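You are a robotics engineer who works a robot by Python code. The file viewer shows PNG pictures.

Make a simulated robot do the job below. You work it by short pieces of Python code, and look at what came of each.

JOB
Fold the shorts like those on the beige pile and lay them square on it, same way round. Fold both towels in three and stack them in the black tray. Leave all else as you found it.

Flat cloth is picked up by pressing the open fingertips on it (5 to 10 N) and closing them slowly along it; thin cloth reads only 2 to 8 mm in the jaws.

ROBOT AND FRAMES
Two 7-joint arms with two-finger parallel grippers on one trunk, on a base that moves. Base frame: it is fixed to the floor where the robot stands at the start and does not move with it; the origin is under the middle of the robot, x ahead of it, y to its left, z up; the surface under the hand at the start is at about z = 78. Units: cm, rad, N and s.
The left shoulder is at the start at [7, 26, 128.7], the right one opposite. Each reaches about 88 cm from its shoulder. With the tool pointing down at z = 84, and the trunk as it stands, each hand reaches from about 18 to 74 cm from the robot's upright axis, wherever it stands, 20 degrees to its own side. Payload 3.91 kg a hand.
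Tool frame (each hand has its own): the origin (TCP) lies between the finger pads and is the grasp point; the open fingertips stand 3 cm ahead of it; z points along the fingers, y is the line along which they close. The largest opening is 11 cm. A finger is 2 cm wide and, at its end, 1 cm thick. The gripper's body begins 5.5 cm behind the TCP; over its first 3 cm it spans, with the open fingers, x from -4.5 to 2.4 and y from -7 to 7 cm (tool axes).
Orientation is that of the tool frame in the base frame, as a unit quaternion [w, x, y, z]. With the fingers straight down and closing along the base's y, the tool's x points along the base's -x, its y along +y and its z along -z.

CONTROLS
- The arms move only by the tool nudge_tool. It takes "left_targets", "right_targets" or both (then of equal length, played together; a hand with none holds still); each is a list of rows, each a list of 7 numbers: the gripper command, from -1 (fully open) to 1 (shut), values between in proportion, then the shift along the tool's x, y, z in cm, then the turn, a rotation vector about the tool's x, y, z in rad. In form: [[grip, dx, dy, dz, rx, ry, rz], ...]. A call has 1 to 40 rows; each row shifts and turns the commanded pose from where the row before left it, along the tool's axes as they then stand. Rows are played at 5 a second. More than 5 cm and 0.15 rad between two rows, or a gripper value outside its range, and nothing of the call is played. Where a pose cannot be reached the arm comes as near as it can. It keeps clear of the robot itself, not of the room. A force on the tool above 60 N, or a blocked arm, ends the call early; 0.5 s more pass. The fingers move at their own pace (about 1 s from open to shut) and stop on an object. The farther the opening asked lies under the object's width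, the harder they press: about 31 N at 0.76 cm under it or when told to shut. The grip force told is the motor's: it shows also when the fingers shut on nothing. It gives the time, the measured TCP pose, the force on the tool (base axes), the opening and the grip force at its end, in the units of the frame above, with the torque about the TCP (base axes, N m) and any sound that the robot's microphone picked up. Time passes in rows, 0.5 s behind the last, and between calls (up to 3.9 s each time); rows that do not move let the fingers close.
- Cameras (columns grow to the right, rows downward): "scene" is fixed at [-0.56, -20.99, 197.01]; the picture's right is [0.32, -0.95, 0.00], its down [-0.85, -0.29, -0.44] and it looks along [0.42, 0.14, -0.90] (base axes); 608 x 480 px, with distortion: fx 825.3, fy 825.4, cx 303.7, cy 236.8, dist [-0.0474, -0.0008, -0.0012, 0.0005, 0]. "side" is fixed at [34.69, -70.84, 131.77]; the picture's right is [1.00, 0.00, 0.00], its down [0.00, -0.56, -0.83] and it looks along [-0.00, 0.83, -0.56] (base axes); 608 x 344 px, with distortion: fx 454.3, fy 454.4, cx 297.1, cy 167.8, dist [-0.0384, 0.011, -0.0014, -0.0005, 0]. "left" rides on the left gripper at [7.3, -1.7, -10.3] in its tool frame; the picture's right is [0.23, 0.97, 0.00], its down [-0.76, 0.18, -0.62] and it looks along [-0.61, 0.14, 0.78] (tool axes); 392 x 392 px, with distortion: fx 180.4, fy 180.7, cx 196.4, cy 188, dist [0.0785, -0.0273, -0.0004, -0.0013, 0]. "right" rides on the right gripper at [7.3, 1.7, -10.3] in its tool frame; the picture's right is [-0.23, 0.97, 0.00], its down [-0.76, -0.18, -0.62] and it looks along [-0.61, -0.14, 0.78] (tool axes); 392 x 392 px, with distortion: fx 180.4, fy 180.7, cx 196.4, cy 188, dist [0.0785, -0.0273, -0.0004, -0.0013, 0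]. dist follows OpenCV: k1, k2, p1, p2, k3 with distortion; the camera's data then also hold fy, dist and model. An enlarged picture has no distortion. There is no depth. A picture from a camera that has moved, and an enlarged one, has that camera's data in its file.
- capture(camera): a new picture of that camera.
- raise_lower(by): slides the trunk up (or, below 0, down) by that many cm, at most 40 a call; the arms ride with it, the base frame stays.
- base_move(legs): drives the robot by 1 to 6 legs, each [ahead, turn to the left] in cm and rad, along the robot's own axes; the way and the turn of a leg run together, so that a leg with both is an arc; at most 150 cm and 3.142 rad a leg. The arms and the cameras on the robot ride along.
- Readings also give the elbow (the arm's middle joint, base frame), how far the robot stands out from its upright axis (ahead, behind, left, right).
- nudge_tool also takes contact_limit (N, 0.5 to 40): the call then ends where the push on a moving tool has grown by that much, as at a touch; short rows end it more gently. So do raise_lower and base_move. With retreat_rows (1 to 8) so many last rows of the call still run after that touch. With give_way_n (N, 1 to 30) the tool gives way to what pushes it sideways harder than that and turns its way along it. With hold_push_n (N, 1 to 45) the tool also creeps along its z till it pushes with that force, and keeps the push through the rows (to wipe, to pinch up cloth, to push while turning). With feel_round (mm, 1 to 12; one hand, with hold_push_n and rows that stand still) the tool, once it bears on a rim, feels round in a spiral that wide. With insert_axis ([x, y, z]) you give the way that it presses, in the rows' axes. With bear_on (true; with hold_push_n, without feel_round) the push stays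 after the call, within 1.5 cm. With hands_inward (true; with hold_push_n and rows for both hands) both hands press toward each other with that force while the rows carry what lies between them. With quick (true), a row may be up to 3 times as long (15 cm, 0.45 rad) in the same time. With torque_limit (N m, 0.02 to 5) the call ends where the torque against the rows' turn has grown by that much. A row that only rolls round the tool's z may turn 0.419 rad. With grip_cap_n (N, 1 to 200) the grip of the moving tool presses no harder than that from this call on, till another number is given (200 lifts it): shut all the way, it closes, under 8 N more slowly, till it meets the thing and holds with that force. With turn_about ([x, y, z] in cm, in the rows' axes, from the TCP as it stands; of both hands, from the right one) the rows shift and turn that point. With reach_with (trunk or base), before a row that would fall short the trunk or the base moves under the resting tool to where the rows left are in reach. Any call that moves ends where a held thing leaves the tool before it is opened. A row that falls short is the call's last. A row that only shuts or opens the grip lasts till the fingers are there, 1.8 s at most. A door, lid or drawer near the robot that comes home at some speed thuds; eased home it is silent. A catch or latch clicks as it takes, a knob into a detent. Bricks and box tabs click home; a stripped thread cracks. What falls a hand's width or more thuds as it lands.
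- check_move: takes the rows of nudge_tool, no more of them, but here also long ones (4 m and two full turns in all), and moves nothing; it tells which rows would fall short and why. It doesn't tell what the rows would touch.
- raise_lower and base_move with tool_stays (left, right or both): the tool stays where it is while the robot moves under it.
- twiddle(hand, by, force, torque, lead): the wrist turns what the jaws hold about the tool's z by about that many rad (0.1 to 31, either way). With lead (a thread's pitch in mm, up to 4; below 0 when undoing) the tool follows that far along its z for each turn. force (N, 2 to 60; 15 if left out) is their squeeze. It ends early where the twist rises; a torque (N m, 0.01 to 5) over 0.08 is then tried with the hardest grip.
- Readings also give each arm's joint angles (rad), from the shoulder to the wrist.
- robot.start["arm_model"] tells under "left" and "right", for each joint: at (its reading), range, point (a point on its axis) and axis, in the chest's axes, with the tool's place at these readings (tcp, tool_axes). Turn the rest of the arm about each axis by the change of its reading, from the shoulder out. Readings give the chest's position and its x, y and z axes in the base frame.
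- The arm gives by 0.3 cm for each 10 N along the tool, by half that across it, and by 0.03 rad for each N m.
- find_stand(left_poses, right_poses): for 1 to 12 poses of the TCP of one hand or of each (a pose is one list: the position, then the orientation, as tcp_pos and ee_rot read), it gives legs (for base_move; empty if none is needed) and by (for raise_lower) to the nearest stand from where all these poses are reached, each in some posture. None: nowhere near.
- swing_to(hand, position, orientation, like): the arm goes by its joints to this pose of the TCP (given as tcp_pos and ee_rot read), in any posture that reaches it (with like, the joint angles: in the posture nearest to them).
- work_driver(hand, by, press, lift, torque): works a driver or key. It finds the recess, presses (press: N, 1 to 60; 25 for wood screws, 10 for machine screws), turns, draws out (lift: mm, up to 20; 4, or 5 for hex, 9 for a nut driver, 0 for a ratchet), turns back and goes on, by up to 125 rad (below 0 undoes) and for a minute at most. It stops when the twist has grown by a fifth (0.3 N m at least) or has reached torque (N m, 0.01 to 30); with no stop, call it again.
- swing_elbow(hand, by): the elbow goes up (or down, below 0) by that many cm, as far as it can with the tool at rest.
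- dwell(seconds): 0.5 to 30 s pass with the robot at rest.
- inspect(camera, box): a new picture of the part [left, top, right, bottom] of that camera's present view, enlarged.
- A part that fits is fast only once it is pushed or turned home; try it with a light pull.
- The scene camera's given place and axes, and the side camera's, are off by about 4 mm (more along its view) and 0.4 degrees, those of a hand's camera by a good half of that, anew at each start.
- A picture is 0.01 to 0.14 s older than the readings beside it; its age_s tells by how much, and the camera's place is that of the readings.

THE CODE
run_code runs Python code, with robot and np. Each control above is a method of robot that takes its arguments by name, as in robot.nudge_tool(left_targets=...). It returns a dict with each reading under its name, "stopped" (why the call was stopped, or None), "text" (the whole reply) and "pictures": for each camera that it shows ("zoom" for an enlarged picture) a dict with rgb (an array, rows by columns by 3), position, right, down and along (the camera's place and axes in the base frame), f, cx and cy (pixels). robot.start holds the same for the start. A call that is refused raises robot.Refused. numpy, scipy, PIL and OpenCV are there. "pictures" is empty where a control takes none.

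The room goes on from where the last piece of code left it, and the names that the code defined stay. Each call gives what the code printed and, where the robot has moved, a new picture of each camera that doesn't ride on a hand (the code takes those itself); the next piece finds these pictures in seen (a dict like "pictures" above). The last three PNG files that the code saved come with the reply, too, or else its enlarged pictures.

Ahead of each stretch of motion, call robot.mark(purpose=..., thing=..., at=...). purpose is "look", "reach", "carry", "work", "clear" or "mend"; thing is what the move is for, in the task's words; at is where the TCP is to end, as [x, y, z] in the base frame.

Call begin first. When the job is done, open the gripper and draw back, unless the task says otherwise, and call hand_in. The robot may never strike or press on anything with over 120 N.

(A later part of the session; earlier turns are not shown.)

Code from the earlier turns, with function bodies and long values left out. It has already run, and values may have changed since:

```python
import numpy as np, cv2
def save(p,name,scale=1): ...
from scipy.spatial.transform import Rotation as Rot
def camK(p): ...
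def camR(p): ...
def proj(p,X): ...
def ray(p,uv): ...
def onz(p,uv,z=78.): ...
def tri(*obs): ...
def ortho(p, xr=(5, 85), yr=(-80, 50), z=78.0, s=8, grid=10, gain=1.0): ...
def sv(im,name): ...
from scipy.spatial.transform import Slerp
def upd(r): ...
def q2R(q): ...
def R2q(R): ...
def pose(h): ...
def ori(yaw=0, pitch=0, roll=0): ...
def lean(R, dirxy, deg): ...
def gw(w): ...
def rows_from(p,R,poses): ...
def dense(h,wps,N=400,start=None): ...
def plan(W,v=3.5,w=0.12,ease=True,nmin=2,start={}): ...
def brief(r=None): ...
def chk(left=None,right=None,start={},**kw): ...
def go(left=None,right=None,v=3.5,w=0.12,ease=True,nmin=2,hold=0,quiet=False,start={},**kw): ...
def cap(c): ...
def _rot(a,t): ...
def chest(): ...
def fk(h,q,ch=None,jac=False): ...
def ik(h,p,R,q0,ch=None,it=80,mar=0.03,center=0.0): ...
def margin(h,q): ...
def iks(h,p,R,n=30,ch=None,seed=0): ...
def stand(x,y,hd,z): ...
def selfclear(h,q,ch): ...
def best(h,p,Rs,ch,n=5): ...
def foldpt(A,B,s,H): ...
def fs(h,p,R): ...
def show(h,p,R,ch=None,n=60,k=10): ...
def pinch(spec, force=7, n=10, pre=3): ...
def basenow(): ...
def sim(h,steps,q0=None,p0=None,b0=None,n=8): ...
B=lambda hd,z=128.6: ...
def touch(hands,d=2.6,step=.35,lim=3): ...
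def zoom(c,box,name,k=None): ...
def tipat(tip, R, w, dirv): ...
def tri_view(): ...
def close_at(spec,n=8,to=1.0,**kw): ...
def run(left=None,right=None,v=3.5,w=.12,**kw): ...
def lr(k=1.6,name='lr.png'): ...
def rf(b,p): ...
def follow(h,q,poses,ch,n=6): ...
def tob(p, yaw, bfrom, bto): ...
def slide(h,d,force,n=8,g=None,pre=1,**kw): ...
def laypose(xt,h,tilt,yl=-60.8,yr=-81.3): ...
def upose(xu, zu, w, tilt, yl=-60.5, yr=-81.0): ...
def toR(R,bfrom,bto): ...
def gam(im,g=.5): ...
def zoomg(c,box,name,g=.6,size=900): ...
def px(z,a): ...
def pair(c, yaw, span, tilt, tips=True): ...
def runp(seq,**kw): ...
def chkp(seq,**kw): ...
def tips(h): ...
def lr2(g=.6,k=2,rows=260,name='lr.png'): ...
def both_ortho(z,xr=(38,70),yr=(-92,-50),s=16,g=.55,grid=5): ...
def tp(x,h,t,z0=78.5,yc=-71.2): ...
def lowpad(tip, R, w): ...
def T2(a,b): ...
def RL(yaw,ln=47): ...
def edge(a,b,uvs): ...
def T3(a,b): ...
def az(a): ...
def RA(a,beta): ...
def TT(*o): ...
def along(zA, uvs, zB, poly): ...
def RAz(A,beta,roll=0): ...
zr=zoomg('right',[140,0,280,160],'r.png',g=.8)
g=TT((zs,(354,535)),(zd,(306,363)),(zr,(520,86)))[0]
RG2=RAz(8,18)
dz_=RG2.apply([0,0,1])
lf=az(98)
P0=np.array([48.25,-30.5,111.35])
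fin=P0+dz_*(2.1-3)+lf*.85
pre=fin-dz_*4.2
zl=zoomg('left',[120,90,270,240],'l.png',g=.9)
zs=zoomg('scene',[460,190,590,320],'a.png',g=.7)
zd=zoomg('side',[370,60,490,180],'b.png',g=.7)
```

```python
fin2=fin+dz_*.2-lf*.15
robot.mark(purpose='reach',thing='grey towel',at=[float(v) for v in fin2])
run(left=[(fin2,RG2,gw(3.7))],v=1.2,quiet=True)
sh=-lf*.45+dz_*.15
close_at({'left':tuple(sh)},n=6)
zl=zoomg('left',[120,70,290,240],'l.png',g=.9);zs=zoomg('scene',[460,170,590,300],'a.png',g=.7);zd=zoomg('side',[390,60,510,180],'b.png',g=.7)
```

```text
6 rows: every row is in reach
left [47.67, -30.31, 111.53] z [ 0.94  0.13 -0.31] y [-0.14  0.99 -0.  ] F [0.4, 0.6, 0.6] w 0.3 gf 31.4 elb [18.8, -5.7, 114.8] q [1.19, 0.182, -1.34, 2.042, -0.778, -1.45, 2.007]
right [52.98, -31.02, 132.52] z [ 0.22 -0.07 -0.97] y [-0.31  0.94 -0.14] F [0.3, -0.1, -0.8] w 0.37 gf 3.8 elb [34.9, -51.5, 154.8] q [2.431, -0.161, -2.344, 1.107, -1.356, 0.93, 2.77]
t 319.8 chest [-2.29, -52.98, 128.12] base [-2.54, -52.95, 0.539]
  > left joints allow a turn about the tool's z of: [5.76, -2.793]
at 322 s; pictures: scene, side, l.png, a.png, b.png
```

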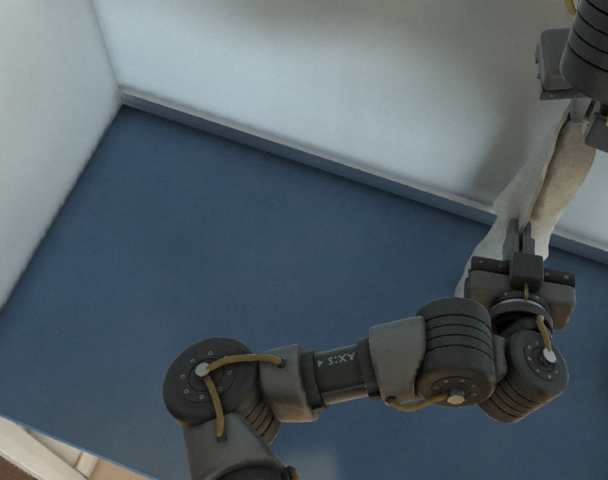

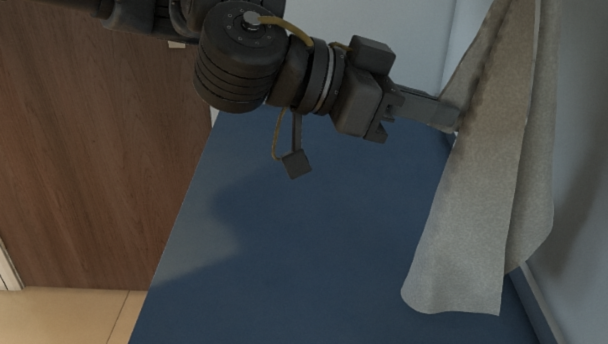

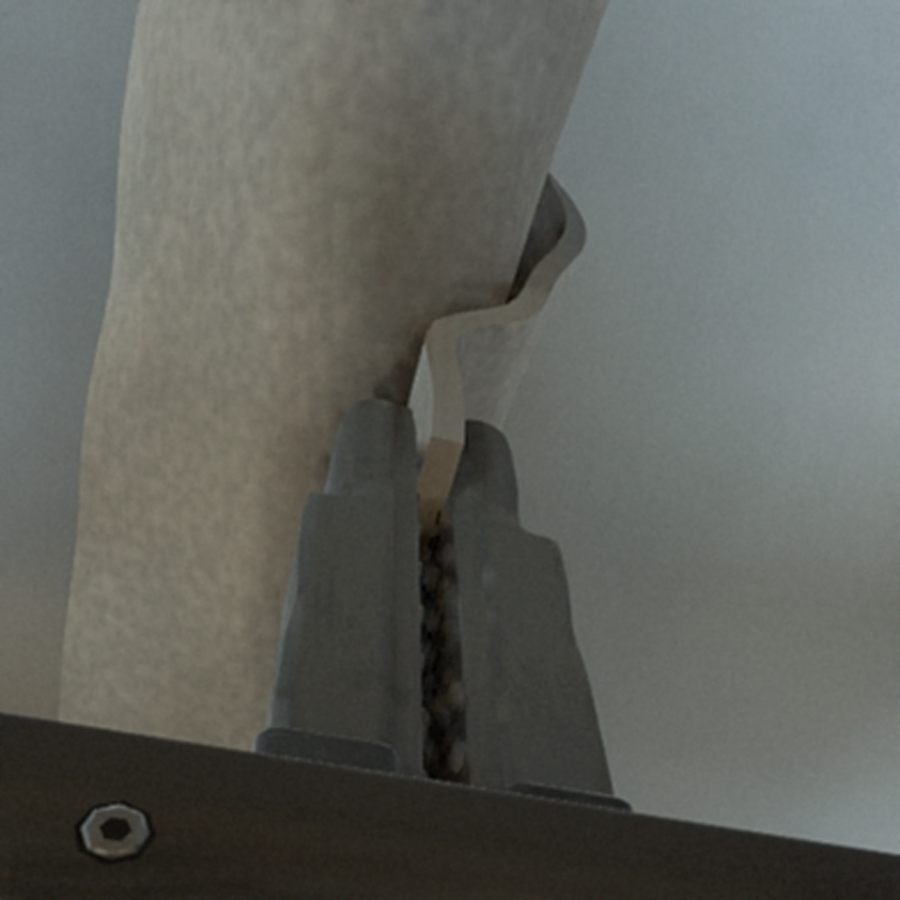

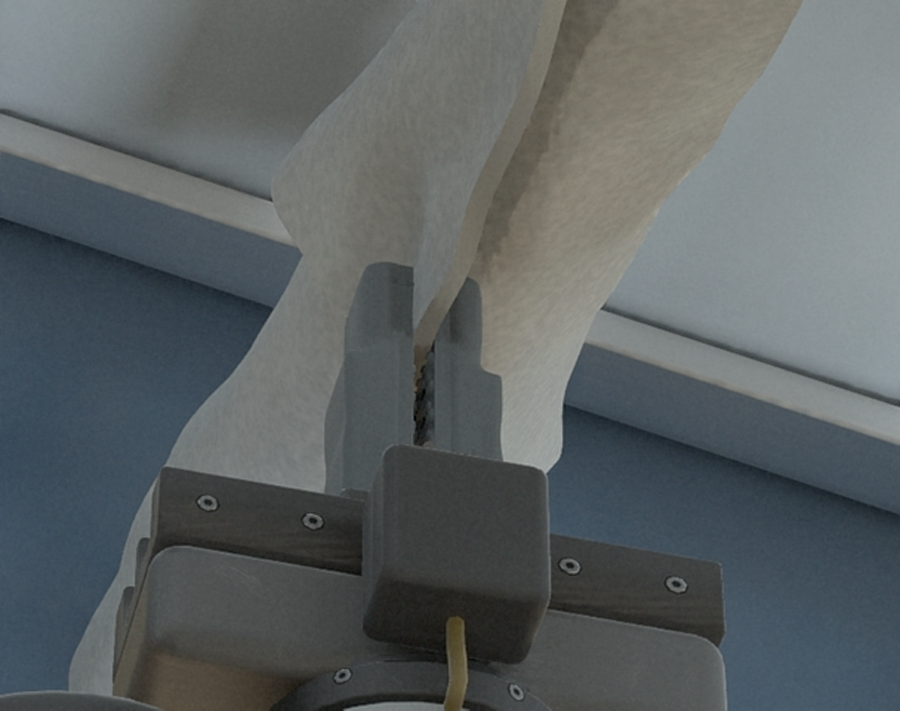

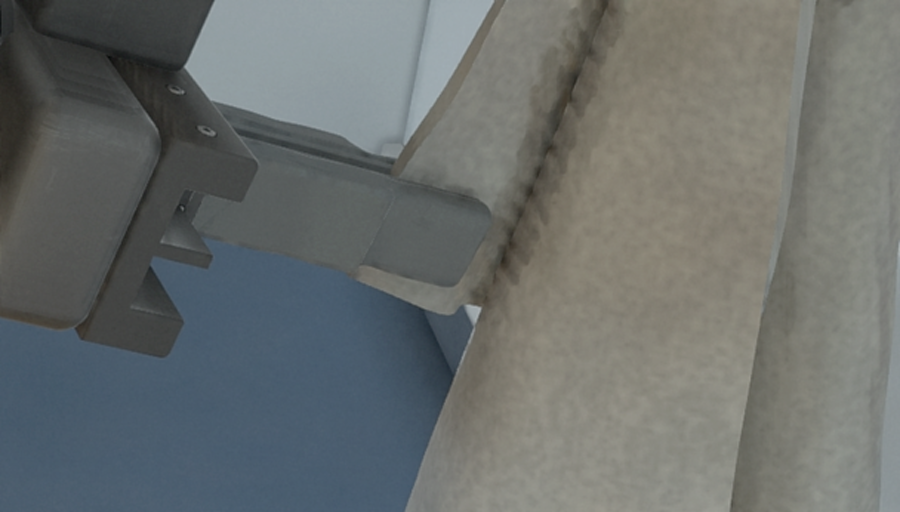

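```python
b1=basenow();bT=b1.copy();bT[2]=-10.3
SP=21.3
PT=pair([48.2,-71.0,128.5],-1.9,SP,33)
PF=[(tob(p,0,bT,b1)[0],toR(R,bT,b1)) for p,R in PT]
tf=[p+R.apply([0,0,3]) for p,R in PF];print(tf)
tl0,tr0=tips('left'),tips('right');Rl0,Rr0=pose('left')[1],pose('right')[1]
d0=tl0-tr0;d1=tf[0]-tf[1];n0=np.linalg.norm(d0);n1=np.linalg.norm(d1)
sl=Slerp([0,1],Rot.concatenate([Rl0,PF[0][1]]));sr=Slerp([0,1],Rot.concatenate([Rr0,PF[1][1]]))
WL=[];WR=[]
for s in(.2,.4,.6,.8,1):
    om=np.arccos(d0@d1/n0/n1);u=(np.sin((1-s)*om)*d0/n0+np.sin(s*om)*d1/n1)/np.sin(om)
    n=n0+(n1-n0)*max(0,(s-.4)/.6)
    tr=tr0+(tf[1]-tr0)*s+[0,0,1.5*np.sin(np.pi*s)];tl=tr+u*n
    Rl=sl(s);Rr=sr(min(1,s*1.15))
    WL.append((tl-Rl.apply([0,0,3]),Rl,1));WR.append((tr-Rr.apply([0,0,3]),Rr,1))
q=sim('left',[(w[0],w[1],b1) for w in WL]);q=sim('right',[(w[0],w[1],b1) for w in WR])
r=chk(left=WL,right=WR,v=2.5,w=.1)
```

```text
[array([ 41.12, -25.33, 128.5 ]), array([ 54.57, -41.85, 128.5 ])]
l [ 44.86 -28.24 114.24] [ -1.93 -52.77  30.76 128.12] err 0.0 m 0.11 clr -0.2 [ 0.5  -0.29 -0.37  2.15 -0.82 -1.66  0.57] elb [ 13.51 -27.08  98.  ]
l [ 42.65 -26.72 117.96] [ -1.93 -52.77  30.76 128.12] err 0.0 m 0.03 clr -0.9 [ 0.6  -0.36 -0.39  2.19 -0.35 -1.98 -0.1 ] elb [ 16.68 -28.03 100.74]
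l [ 40.83 -25.6  121.85] [ -1.93 -52.77  30.76 128.12] err 4.9 m 0.03 clr 2.1 [ 0.66 -0.25 -0.45  2.21 -0.16 -1.98 -0.4 ] elb [ 17.05 -23.79 101.28]
l [ 39.85 -25.4  126.26] [ -1.93 -52.77  30.76 128.12] err 9.7 m 0.03 clr 2.3 [ 0.73 -0.22 -0.45  2.19 -0.16 -1.98 -0.61] elb [ 18.07 -21.85 102.65]
l [ 39.86 -26.36 131.02] [ -1.93 -52.77  30.76 128.12] err 14.2 m 0.03 clr 3.5 [ 0.83 -0.18 -0.49  2.12 -0.16 -1.98 -0.8 ] elb [ 19.67 -19.38 105.19]
r [ 52.82 -33.27 133.09] [ -1.93 -52.77  30.76 128.12] err 0.0 m 0.11 clr 4.0 [ 2.49 -0.03 -2.22  1.36 -1.31  0.7   2.53] elb [ 36.06 -56.31 157.1 ]
r [ 52.75 -35.66 133.3 ] [ -1.93 -52.77  30.76 128.12] err 0.0 m 0.17 clr 5.2 [ 2.54  0.11 -2.14  1.6  -1.24  0.52  2.26] elb [ 37.47 -61.45 158.4 ]
r [ 52.82 -38.14 132.98] [ -1.93 -52.77  30.76 128.12] err 0.0 m 0.23 clr 6.8 [ 2.55  0.27 -2.07  1.81 -1.2   0.35  1.92] elb [ 39.61 -66.89 158.24]
r [ 53.06 -40.64 132.14] [ -1.93 -52.77  30.76 128.12] err 0.0 m 0.28 clr 8.8 [ 2.53  0.44 -2.01  1.96 -1.16  0.23  1.52] elb [ 42.38 -72.46 156.36]
r [ 53.31 -42.88 131.02] [ -1.93 -52.77  30.76 128.12] err 0.0 m 0.28 clr 11.1 [ 2.49  0.55 -1.95  2.04 -1.18  0.19  1.35] elb [ 44.21 -75.65 154.32]
23 rows: left hand would fall short: row 9, 10, 11, 12, 13, 14, 15, 16, 17, 18, 19, 20, 21, 22, 23 (row 9: the arm would meet the robot's body; short by 1.0 cm and 0.07 rad; another posture of the arm reaches the last pose; with reach_with the robot looks for a place from which the rows are in reach)
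at 322 s; pictures: scene, side
```

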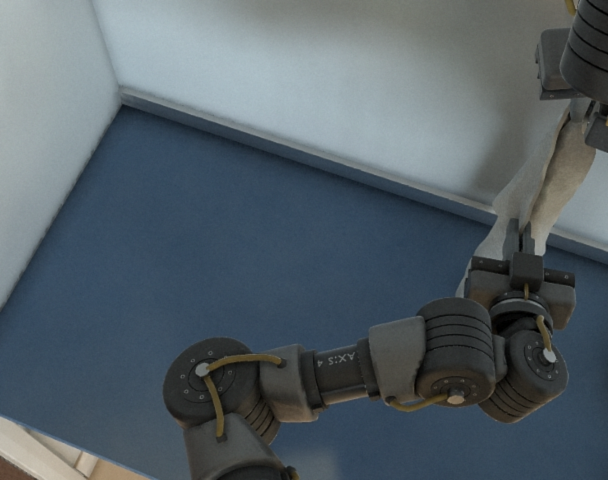

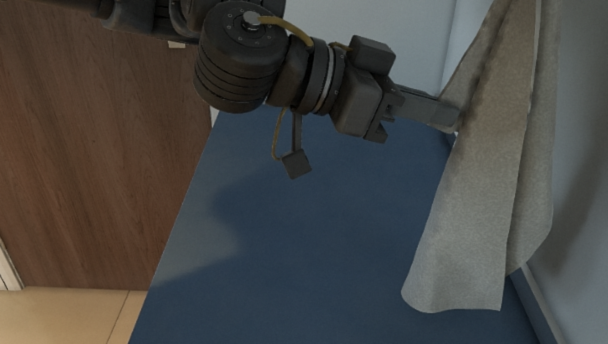

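```python
RLs=[RAz(-18,20),RAz(-42,28),lean(RAz(-51,48),az(39),12),lean(RAz(-51,70),az(39),24),PF[0][1]]
ss=[.12,.3,.52,.76,1];sR=[.25,.5,.75,.95,1]
WL=[];WR=[]
for s,s2,Rl in zip(ss,sR,RLs):
    u=(np.sin((1-s)*om)*d0/n0+np.sin(s*om)*d1/n1)/np.sin(om)
    n=n0+(n1-n0)*max(0,(s-.35)/.65)
    tr=tr0+(tf[1]-tr0)*s2+[0,0,1.0*np.sin(np.pi*s)];tl=tr+u*n
    Rr=sr(s2)
    WL.append((tl-Rl.apply([0,0,3]),Rl,1));WR.append((tr-Rr.apply([0,0,3]),Rr,1))
q=sim('left',[(w[0],w[1],b1) for w in WL]);q=sim('right',[(w[0],w[1],b1) for w in WR])
r=chk(left=WL,right=WR,v=2.5,w=.1)
```

```text
l [ 46.09 -29.2  112.49] [ -1.93 -52.77  30.76 128.12] err 0.0 m 0.40 clr 11.3 [ 1.44  0.45 -1.65  2.1  -0.27 -0.81  1.69] elb [ 13.56   2.66 123.36]
l [ 44.4  -27.42 115.18] [ -1.93 -52.77  30.76 128.12] err 0.0 m 0.42 clr 14.1 [ 1.57  0.56 -1.59  1.98 -0.48 -0.14  1.64] elb [ 10.55   5.12 128.11]
l [ 42.16 -26.63 119.54] [ -1.93 -52.77  30.76 128.12] err 0.0 m 0.53 clr 13.7 [ 1.86  0.46 -1.59  1.98 -0.85 -0.    1.69] elb [ 12.27   2.29 138.24]
l [ 40.3  -26.57 124.99] [ -1.93 -52.77  30.76 128.12] err 0.0 m 0.29 clr 9.6 [ 2.19  0.24 -1.66  1.97 -1.18  0.07  1.9 ] elb [ 13.72  -6.32 149.76]
l [ 39.86 -26.36 131.02] [ -1.93 -52.77  30.76 128.12] err 0.0 m 0.14 clr 4.8 [ 2.48 -0.02 -1.82  1.79 -1.32  0.3   1.92] elb [ 12.68 -18.18 157.57]
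r [ 52.84 -33.82 132.51] [ -1.93 -52.77  30.76 128.12] err 0.0 m 0.12 clr 4.0 [ 2.49  0.   -2.2   1.42 -1.29  0.66  2.53] elb [ 36.62 -57.17 157.17]
r [ 52.81 -36.78 132.56] [ -1.93 -52.77  30.76 128.12] err 0.0 m 0.18 clr 5.5 [ 2.54  0.16 -2.12  1.68 -1.23  0.46  2.22] elb [ 38.29 -63.03 158.32]
r [ 52.96 -39.83 132.36] [ -1.93 -52.77  30.76 128.12] err 0.0 m 0.24 clr 7.4 [ 2.55  0.34 -2.06  1.89 -1.19  0.3   1.83] elb [ 40.62 -69.32 157.75]
r [ 53.22 -42.28 131.77] [ -1.93 -52.77  30.76 128.12] err 0.0 m 0.28 clr 9.8 [ 2.52  0.5  -1.99  2.01 -1.17  0.22  1.45] elb [ 43.07 -74.47 155.59]
r [ 53.31 -42.88 131.02] [ -1.93 -52.77  30.76 128.12] err 0.0 m 0.27 clr 11.8 [ 2.48  0.55 -1.94  2.04 -1.2   0.18  1.35] elb [ 44.38 -75.63 154.14]
25 rows: every row is in reach
at 322 s; pictures: scene, side
```

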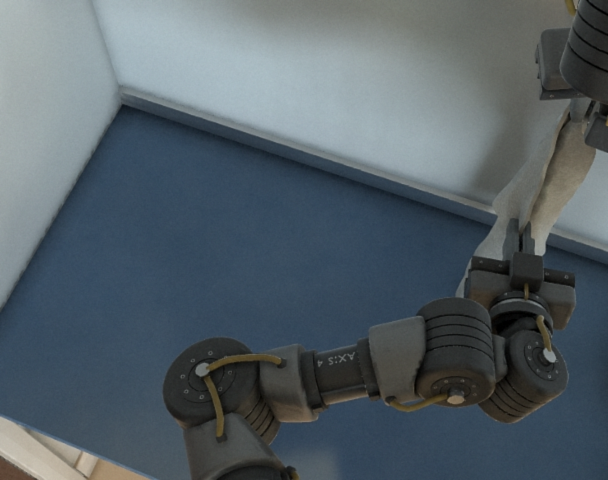

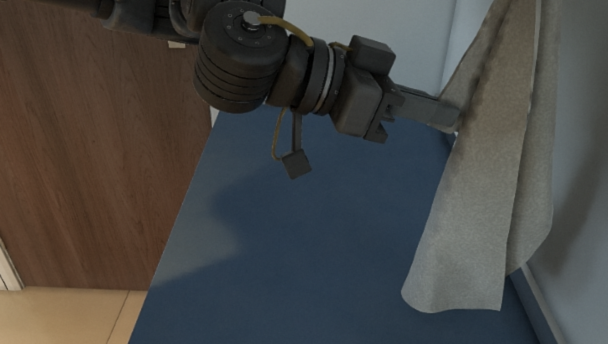

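```python
sh=(tf[1]-tf[0])/n1*.3
WL[-1]=(WL[-1][0]+sh,WL[-1][1],1)
robot.mark(purpose='work',thing='grey towel',at=[float(v) for v in WL[-1][0]])
run(left=WL,right=WR,v=2.5,w=.1,hold=3)
print(tips('left'),tips('right'))
lr2(g=.75,k=1.6,rows=392,name='c.png')
```

```text
25 rows: every row is in reach
left [40.04, -26.74, 131.06] z [ 0.42  0.34 -0.84] y [0.65 0.53 0.55] F [0.8, 0.4, -0.2] w 0.3 gf 30.9 elb [11.0, -20.6, 159.4] q [2.581, -0.056, -1.953, 1.806, -1.155, 0.356, 1.953]
right [53.34, -42.92, 131.09] z [ 0.42  0.35 -0.84] y [-0.66 -0.53 -0.54] F [0.0, -0.1, -0.2] w 0.37 gf 3.9 elb [41.7, -75.7, 156.8] q [2.599, 0.504, -2.131, 2.046, -1.019, 0.222, 1.379]
t 328.1 chest [-2.29, -53.01, 128.18] base [-2.54, -52.95, 0.539]
  > left joints allow a turn about the tool's z of: [5.061, -1.047]
  > right joints allow a turn about the tool's z of: [1.571, -4.363]
[ 41.31 -25.71 128.55] [ 54.59 -41.88 128.57]
at 329 s; pictures: scene, side, c.png
```

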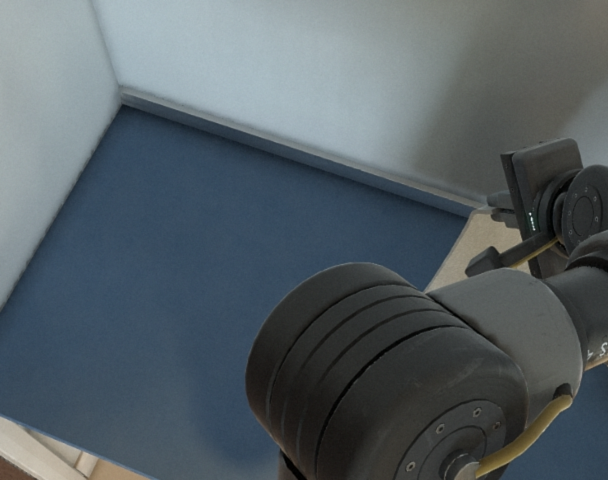

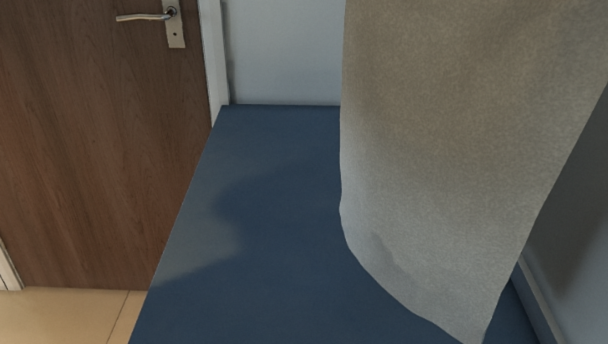

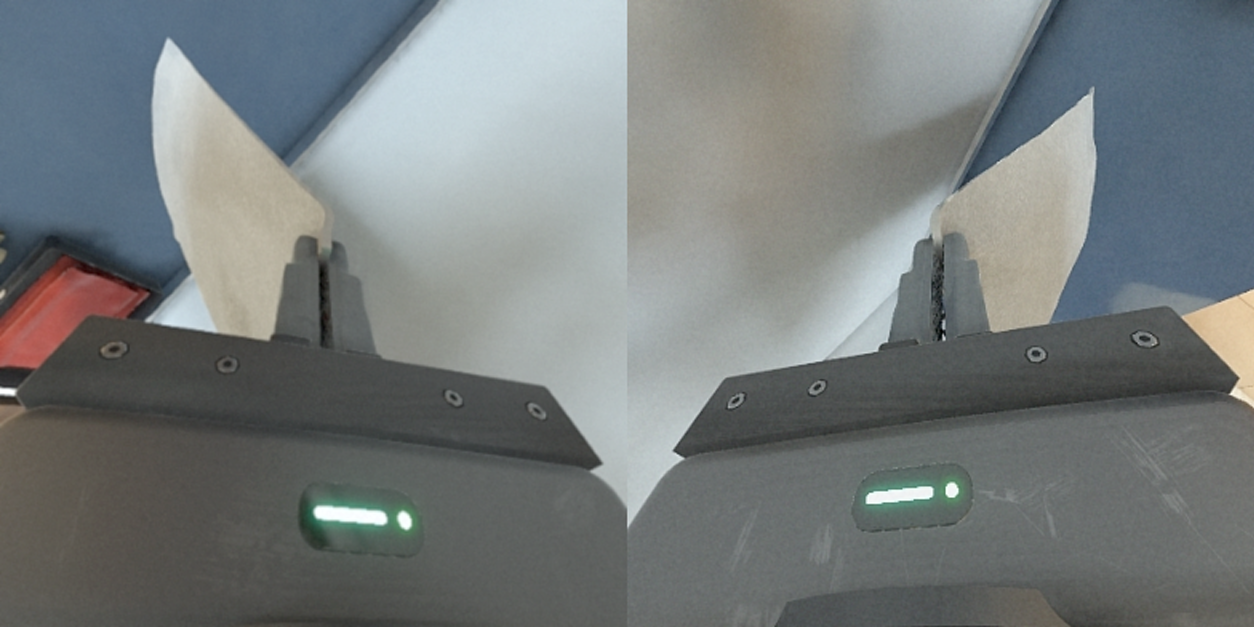

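```python
cap('left');cap('right');cap('side')
zl=zoomg('left',[60,0,220,160],'l.png',g=.8);zr=zoomg('right',[180,20,340,180],'r.png',g=.8);zd=zoomg('side',[300,150,608,344],'b.png',g=.7)
```

```text
at 329 s; pictures: l.png, r.png, b.png
```

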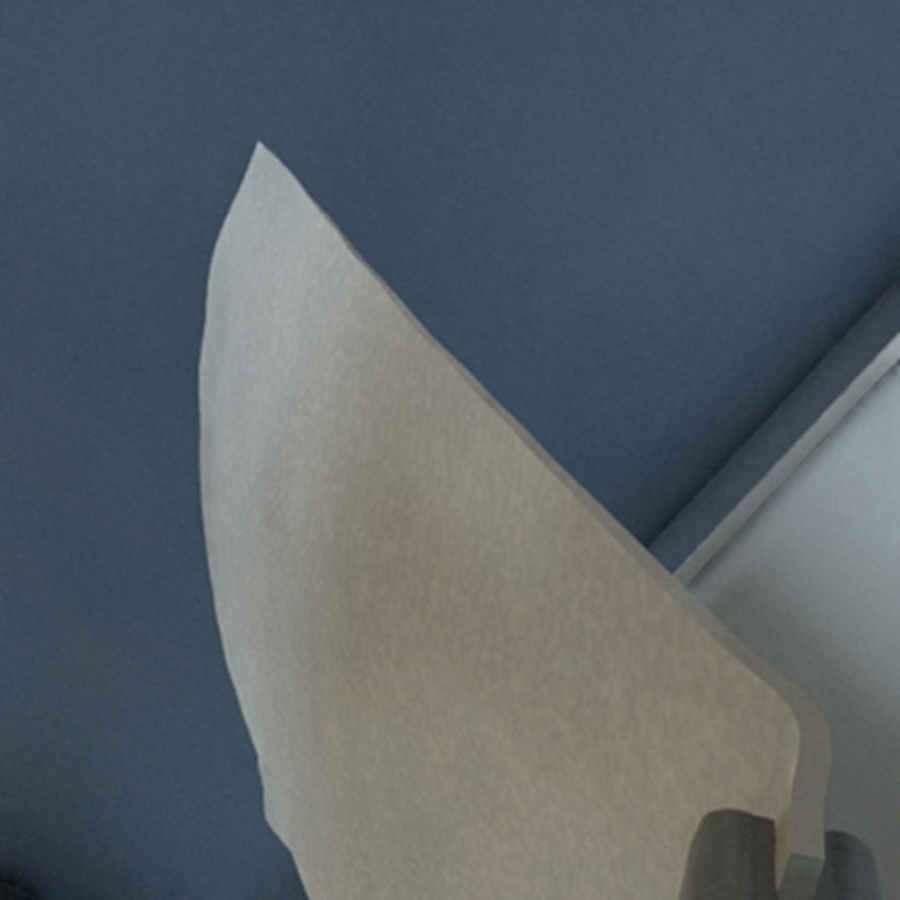

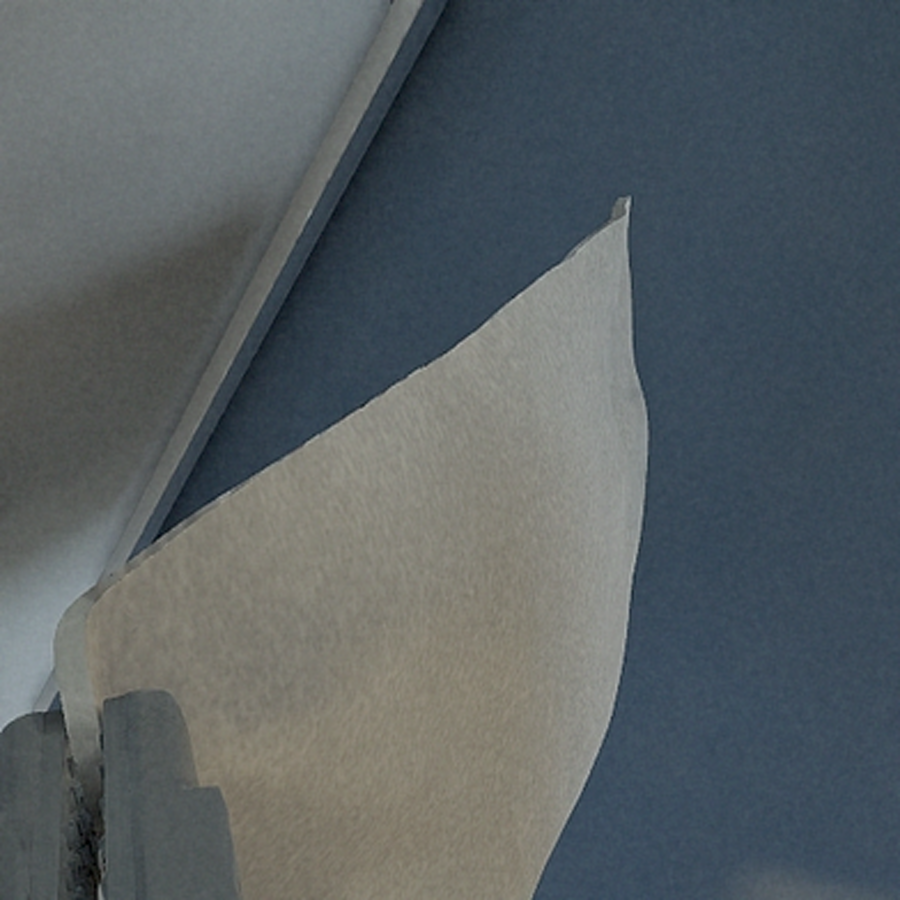

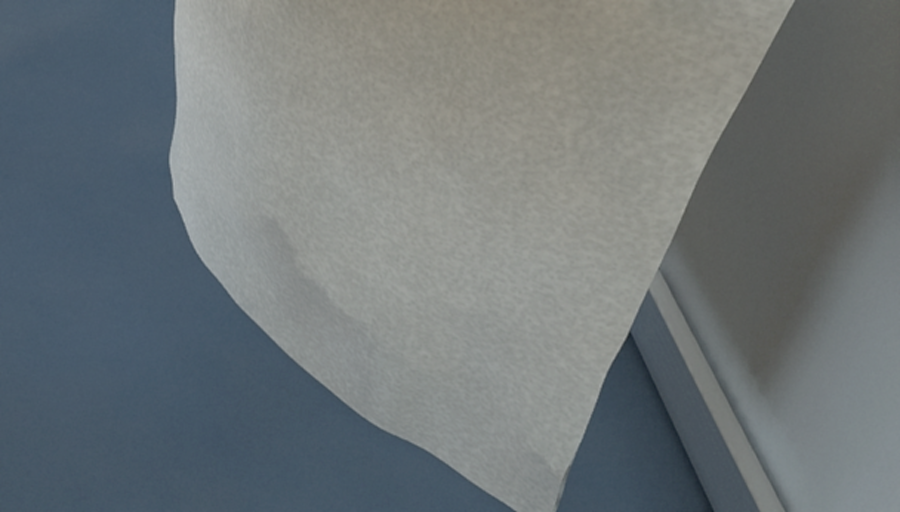

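```python
print('L corner',TT((zl,(260,142)),(zd,(170,160))),TT((zl,(260,142)),(zd,(175,198))))
print('R corner',TT((zr,(628,198)),(zl,(265,812))))
along(zd,[(200,255),(250,320),(320,385),(380,428),(450,465),(510,508)],zl,[(260,142),(215,245),(200,370),(203,500),(225,650),(260,760),(265,812)])
along(zd,[(250,320),(320,385),(380,428),(450,465),(510,508)],zr,[(628,198),(630,300),(637,375),(648,430),(635,570),(610,730),(535,895)])
for z,nm,uv in((zl,'l',(260,142)),(zr,'r',(628,198))):
    for zz in(84,85,86,87): print(nm,onz(z,[px(z,uv)],zz))
```

```text
L corner (array([ 40.1 , -19.99,  89.79]), [0.17, 0.17]) (array([ 40.64, -19.65,  86.7 ]), [0.27, 0.27])
R corner (array([ 55.71, -40.96,  88.79]), [0.08, 0.08])
(200, 255) [243. 181.] (array([ 41.95, -20.7 ,  83.13]), [0.0, 0.0])
(250, 320) [201. 360.] (array([ 44.03, -26.9 ,  84.37]), [0.01, 0.01])
(320, 385) [203. 495.] (array([ 47.03, -31.17,  84.25]), [0.03, 0.03])
(380, 428) [215. 581.] (array([ 49.45, -33.9 ,  84.39]), [0.04, 0.04])
(450, 465) [232. 673.] (array([ 51.98, -36.77,  85.45]), [0.02, 0.02])
(510, 508) [248. 723.] (array([ 54.31, -38.57,  84.81]), [0.0, 0.0])
(250, 320) [629. 610.] (array([ 43.93, -27.39,  84.88]), [0.01, 0.01])
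(320, 385) [641. 506.] (array([ 47.01, -31.28,  84.42]), [0.02, 0.02])
(380, 428) [647. 423.] (array([ 49.37, -34.21,  84.8 ]), [0.0, 0.0])
(450, 465) [634. 341.] (array([ 52.12, -36.43,  85.  ]), [0.01, 0.01])
(510, 508) [629. 258.] (array([ 54.4 , -38.49,  84.66]), [0.03, 0.03])
l [[ 41.48 -19.32  84.  ]]
l [[ 41.27 -19.43  85.  ]]
l [[ 41.06 -19.55  86.  ]]
l [[ 40.85 -19.66  87.  ]]
r [[ 55.94 -39.86  84.  ]]
r [[ 55.88 -40.1   85.  ]]
r [[ 55.82 -40.35  86.  ]]
r [[ 55.76 -40.59  87.  ]]
at 329 s; pictures: none, as the robot has not moved
```

```python
robot.mark(purpose='carry',thing='grey towel',at=[float(v) for v in PT[0][0]])
r=upd(robot.base_move(legs=[[0,float(np.radians(-10.3-basenow()[2]))]]));brief(r);print(basenow(),tips('left'),tips('right'))
r=upd(robot.dwell(seconds=2))
zl=zoomg('left',[40,0,220,180],'l.png',g=.8);zr=zoomg('right',[180,0,360,180],'r.png',g=.8)
```

```text
left [46.77, -61.59, 131.04] z [ 0.55 -0.02 -0.84] y [ 0.84 -0.04  0.55] F [0.9, -0.3, -0.4] w 0.3 gf 31.1 elb [29.2, -37.7, 159.4] q [2.58, -0.056, -1.953, 1.808, -1.157, 0.353, 1.957]
right [45.94, -82.53, 131.08] z [ 0.54 -0.03 -0.84] y [-0.84  0.04 -0.54] F [0.0, -0.2, 0.0] w 0.37 gf 3.5 elb [15.5, -99.1, 156.8] q [2.599, 0.501, -2.131, 2.046, -1.025, 0.22, 1.377]
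t 332.2 chest [-2.32, -53.08, 128.18] base [-2.55, -53.35, -0.195]
[ -1.91 -53.16 -10.91 128.18] [ 48.41 -61.66 128.53] [ 47.56 -82.61 128.56]
at 336 s; pictures: scene, side, l.png, r.png
```

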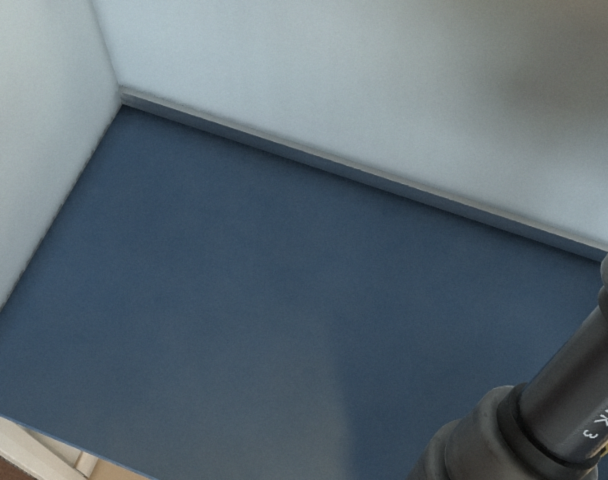

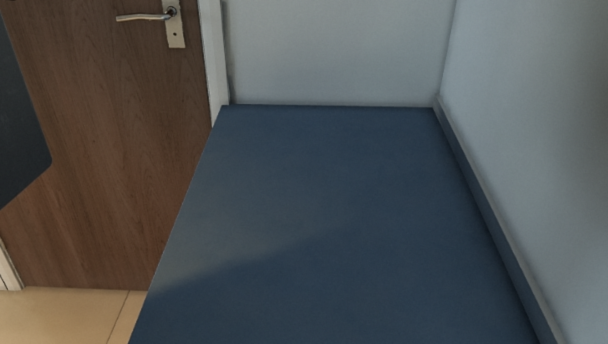

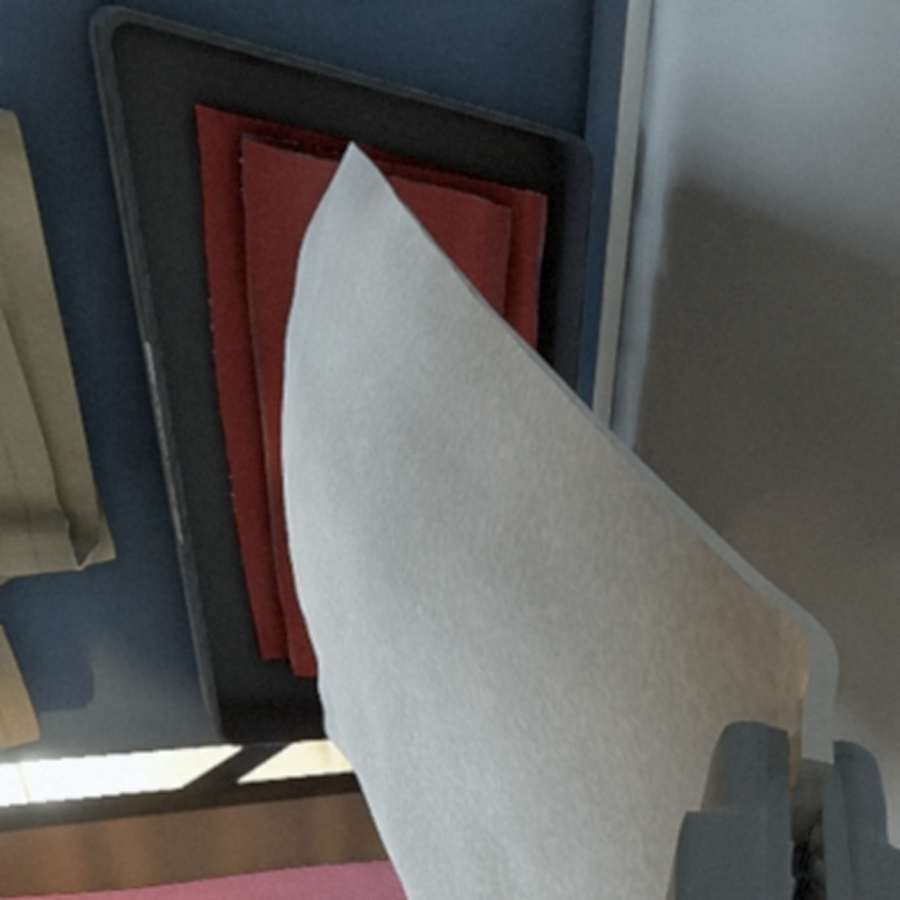

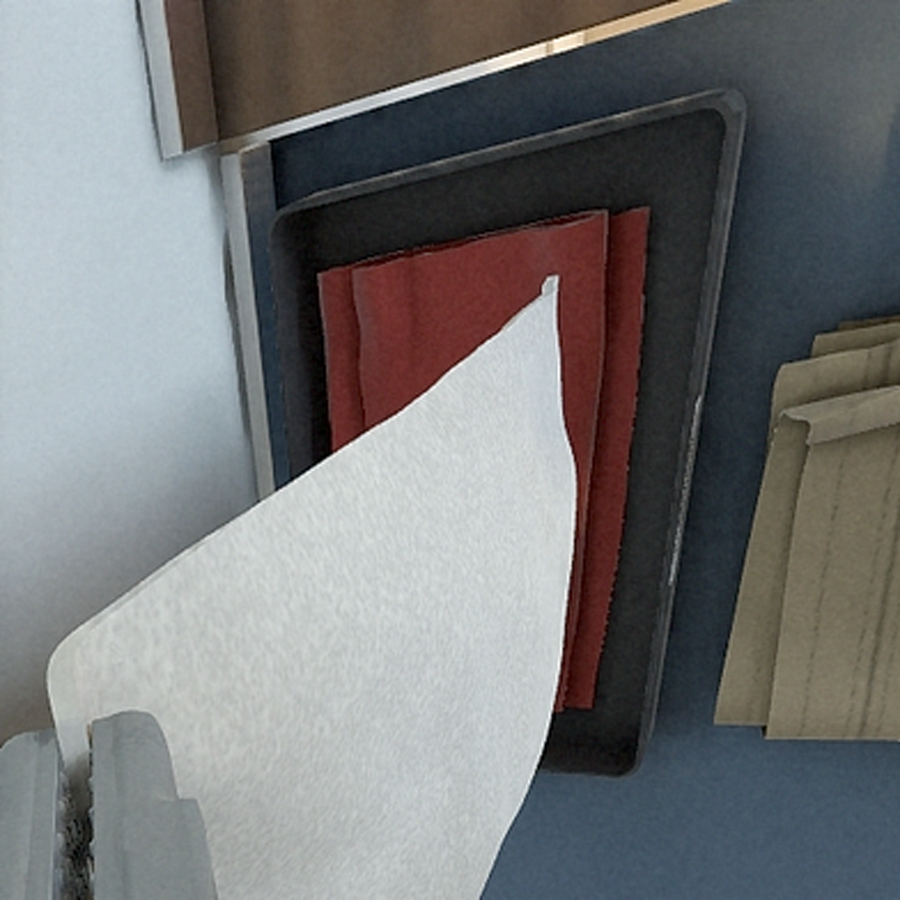

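```python
print('red near L',TT((zl,(195,104)),(zr,(592,708))));print('red near R',TT((zl,(262,658)),(zr,(650,207))))
print('fold L',TT((zl,(242,135)),(zr,(563,712))));print('fold R',TT((zl,(297,675)),(zr,(607,210))))
for nm,z,uv,zz in(('nearL',zl,(195,104),78.9),('nearR',zr,(650,207),78.9),('nfoldL',zl,(242,135),80),('nfoldR',zr,(607,210),80),('topL',zl,(513,208),80.3),('topR',zr,(352,268),80.3),('farL',zl,(546,194),79.5),('farR',zr,(318,273),79.5)):
    print(nm,onz(z,[px(z,uv)],zz))
print('grey R',TT((zr,(552,276)),(zl,(326,730))))
for zz in(84,85,86): print('grey',onz(zl,[px(zl,(352,142))],zz),onz(zr,[px(zr,(552,276))],zz))
along(zl,[(300,245),(286,340),(283,450),(292,570),(315,660)],zr,[(552,276),(560,390),(570,445),(577,490),(568,590),(555,710),(530,795),(482,898)])
# grip depths
zl2=zoomg('left',[160,110,250,200],'l.png',g=.9);zr2=zoomg('right',[150,110,240,200],'r.png',g=.9)
```

```text
red near L (array([ 48.76, -57.43,  78.45]), [0.02, 0.02])
red near R (array([ 47.55, -83.27,  78.9 ]), [0.12, 0.12])
fold L (array([ 50.13, -58.07,  80.25]), [0.07, 0.07])
fold R (array([ 49.07, -83.73,  80.5 ]), [0.14, 0.14])
nearL [[ 48.71 -57.4   78.9 ]]
nearR [[ 47.42 -83.26  78.9 ]]
nfoldL [[ 50.25 -58.09  80.  ]]
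nfoldR [[ 49.02 -83.68  80.  ]]
topL [[ 62.59 -58.95  80.3 ]]
topR [[ 61.08 -84.02  80.3 ]]
farL [[ 64.68 -58.17  79.5 ]]
farR [[ 63.3  -84.12  79.5 ]]
grey R (array([ 49.15, -82.77,  89.05]), [0.21, 0.21])
grey [[ 53.92 -57.33  84.  ]] [[ 50.45 -82.09  84.  ]]
grey [[ 53.67 -57.27  85.  ]] [[ 50.24 -82.23  85.  ]]
grey [[ 53.42 -57.2   86.  ]] [[ 50.02 -82.36  86.  ]]
(300, 245) [520. 816.] (array([ 49.1 , -59.88,  94.86]), [0.02, 0.02])
(286, 340) [563. 406.] (array([ 55.08, -70.45,  58.03]), [0.01, 0.01])
(283, 450) [572. 456.] (array([ 50.79, -72.13,  76.56]), [0.01, 0.01])
(292, 570) [574. 468.] (array([ 48.63, -74.61,  87.29]), [0.0, 0.0])
(315, 660) [562. 399.] (array([ 48.7 , -78.23,  89.84]), [0.0, 0.0])
at 336 s; pictures: l.png, r.png
```

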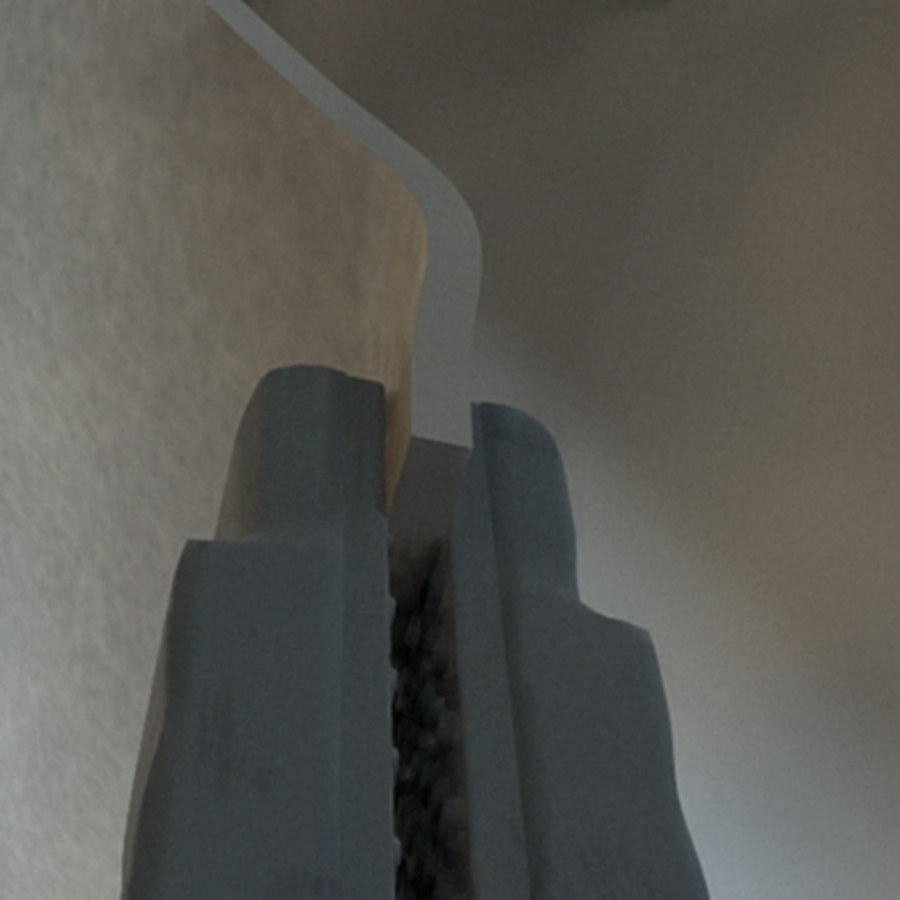

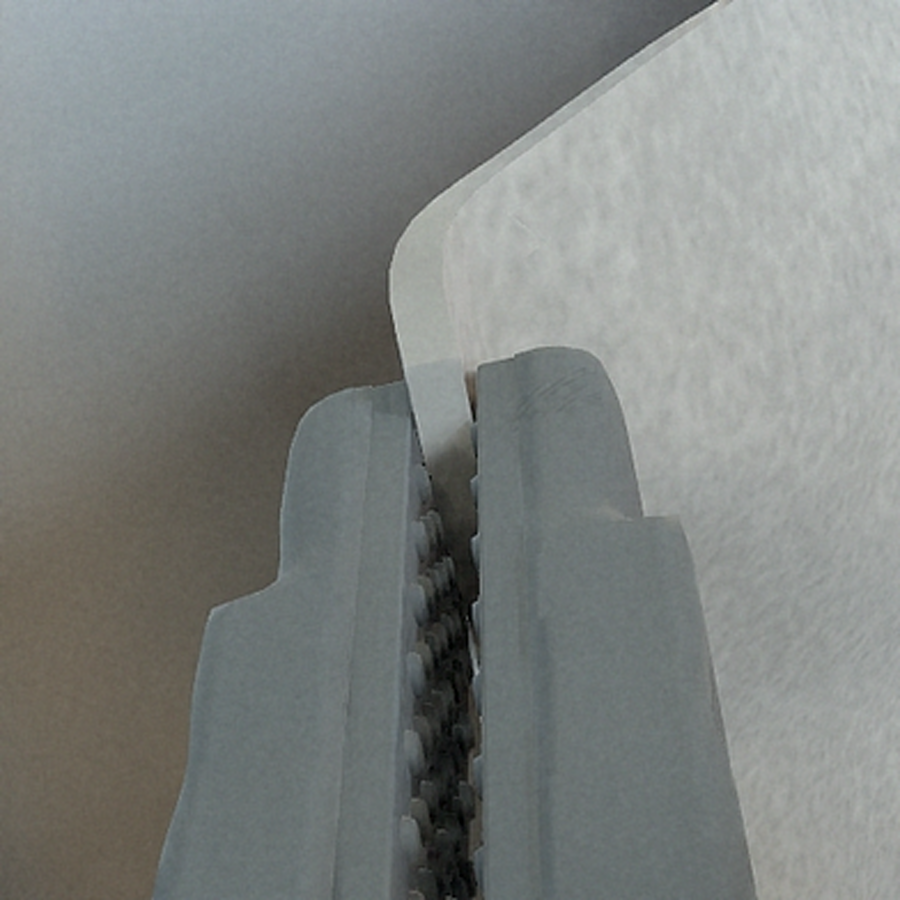

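```python
C0=np.array([56.05,-70.75,0]);YW=-2.7;Z0=80.4
def tg(u,h,t,sp=21.8,dzr=.7,dur=0,v=0):
    o=pair(C0+az(YW)*u+az(YW+90)*v+[0,0,Z0+h],YW,sp,t)
    return [(o[0][0]-[0,0,dzr/2]-az(YW)*dur/2,o[0][1],1),(o[1][0]+[0,0,dzr/2]+az(YW)*dur/2,o[1][1],1)]
robot.mark(purpose='carry',thing='grey towel',at=[float(v) for v in tg(-9,45.3,30)[0][0]])
runp([tg(-9,45.3,30,dzr=.9,v=-.3)],v=1.0,w=.04,hold=6)
print(tips('left'),tips('right'))
zl=zoomg('left',[40,0,220,180],'l.png',g=.8);zr=zoomg('right',[180,0,360,180],'r.png',g=.8)
```

```text
6 rows: every row is in reach
left [46.02, -59.69, 127.86] z [ 0.5  -0.02 -0.87] y [ 0.86 -0.04  0.5 ] F [1.1, -1.0, -0.1] w 0.3 gf 31.3 elb [31.1, -36.3, 158.5] q [2.531, -0.012, -1.944, 1.908, -1.147, 0.318, 2.009]
right [45.03, -81.42, 128.74] z [ 0.5  -0.02 -0.87] y [-0.86  0.04 -0.5 ] F [0.1, 0.5, -0.2] w 0.37 gf 3.3 elb [16.7, -98.7, 156.4] q [2.564, 0.485, -2.119, 2.089, -1.023, 0.213, 1.429]
t 338.2 chest [-2.3, -53.02, 128.18] base [-2.55, -53.35, -0.195]
  > left joints allow a turn about the tool's z of: [5.236, -1.047]
  > right joints allow a turn about the tool's z of: [1.571, -4.363]
[ 47.52 -59.76 125.26] [ 46.53 -81.48 126.14]
at 339 s; pictures: scene, side, l.png, r.png
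```

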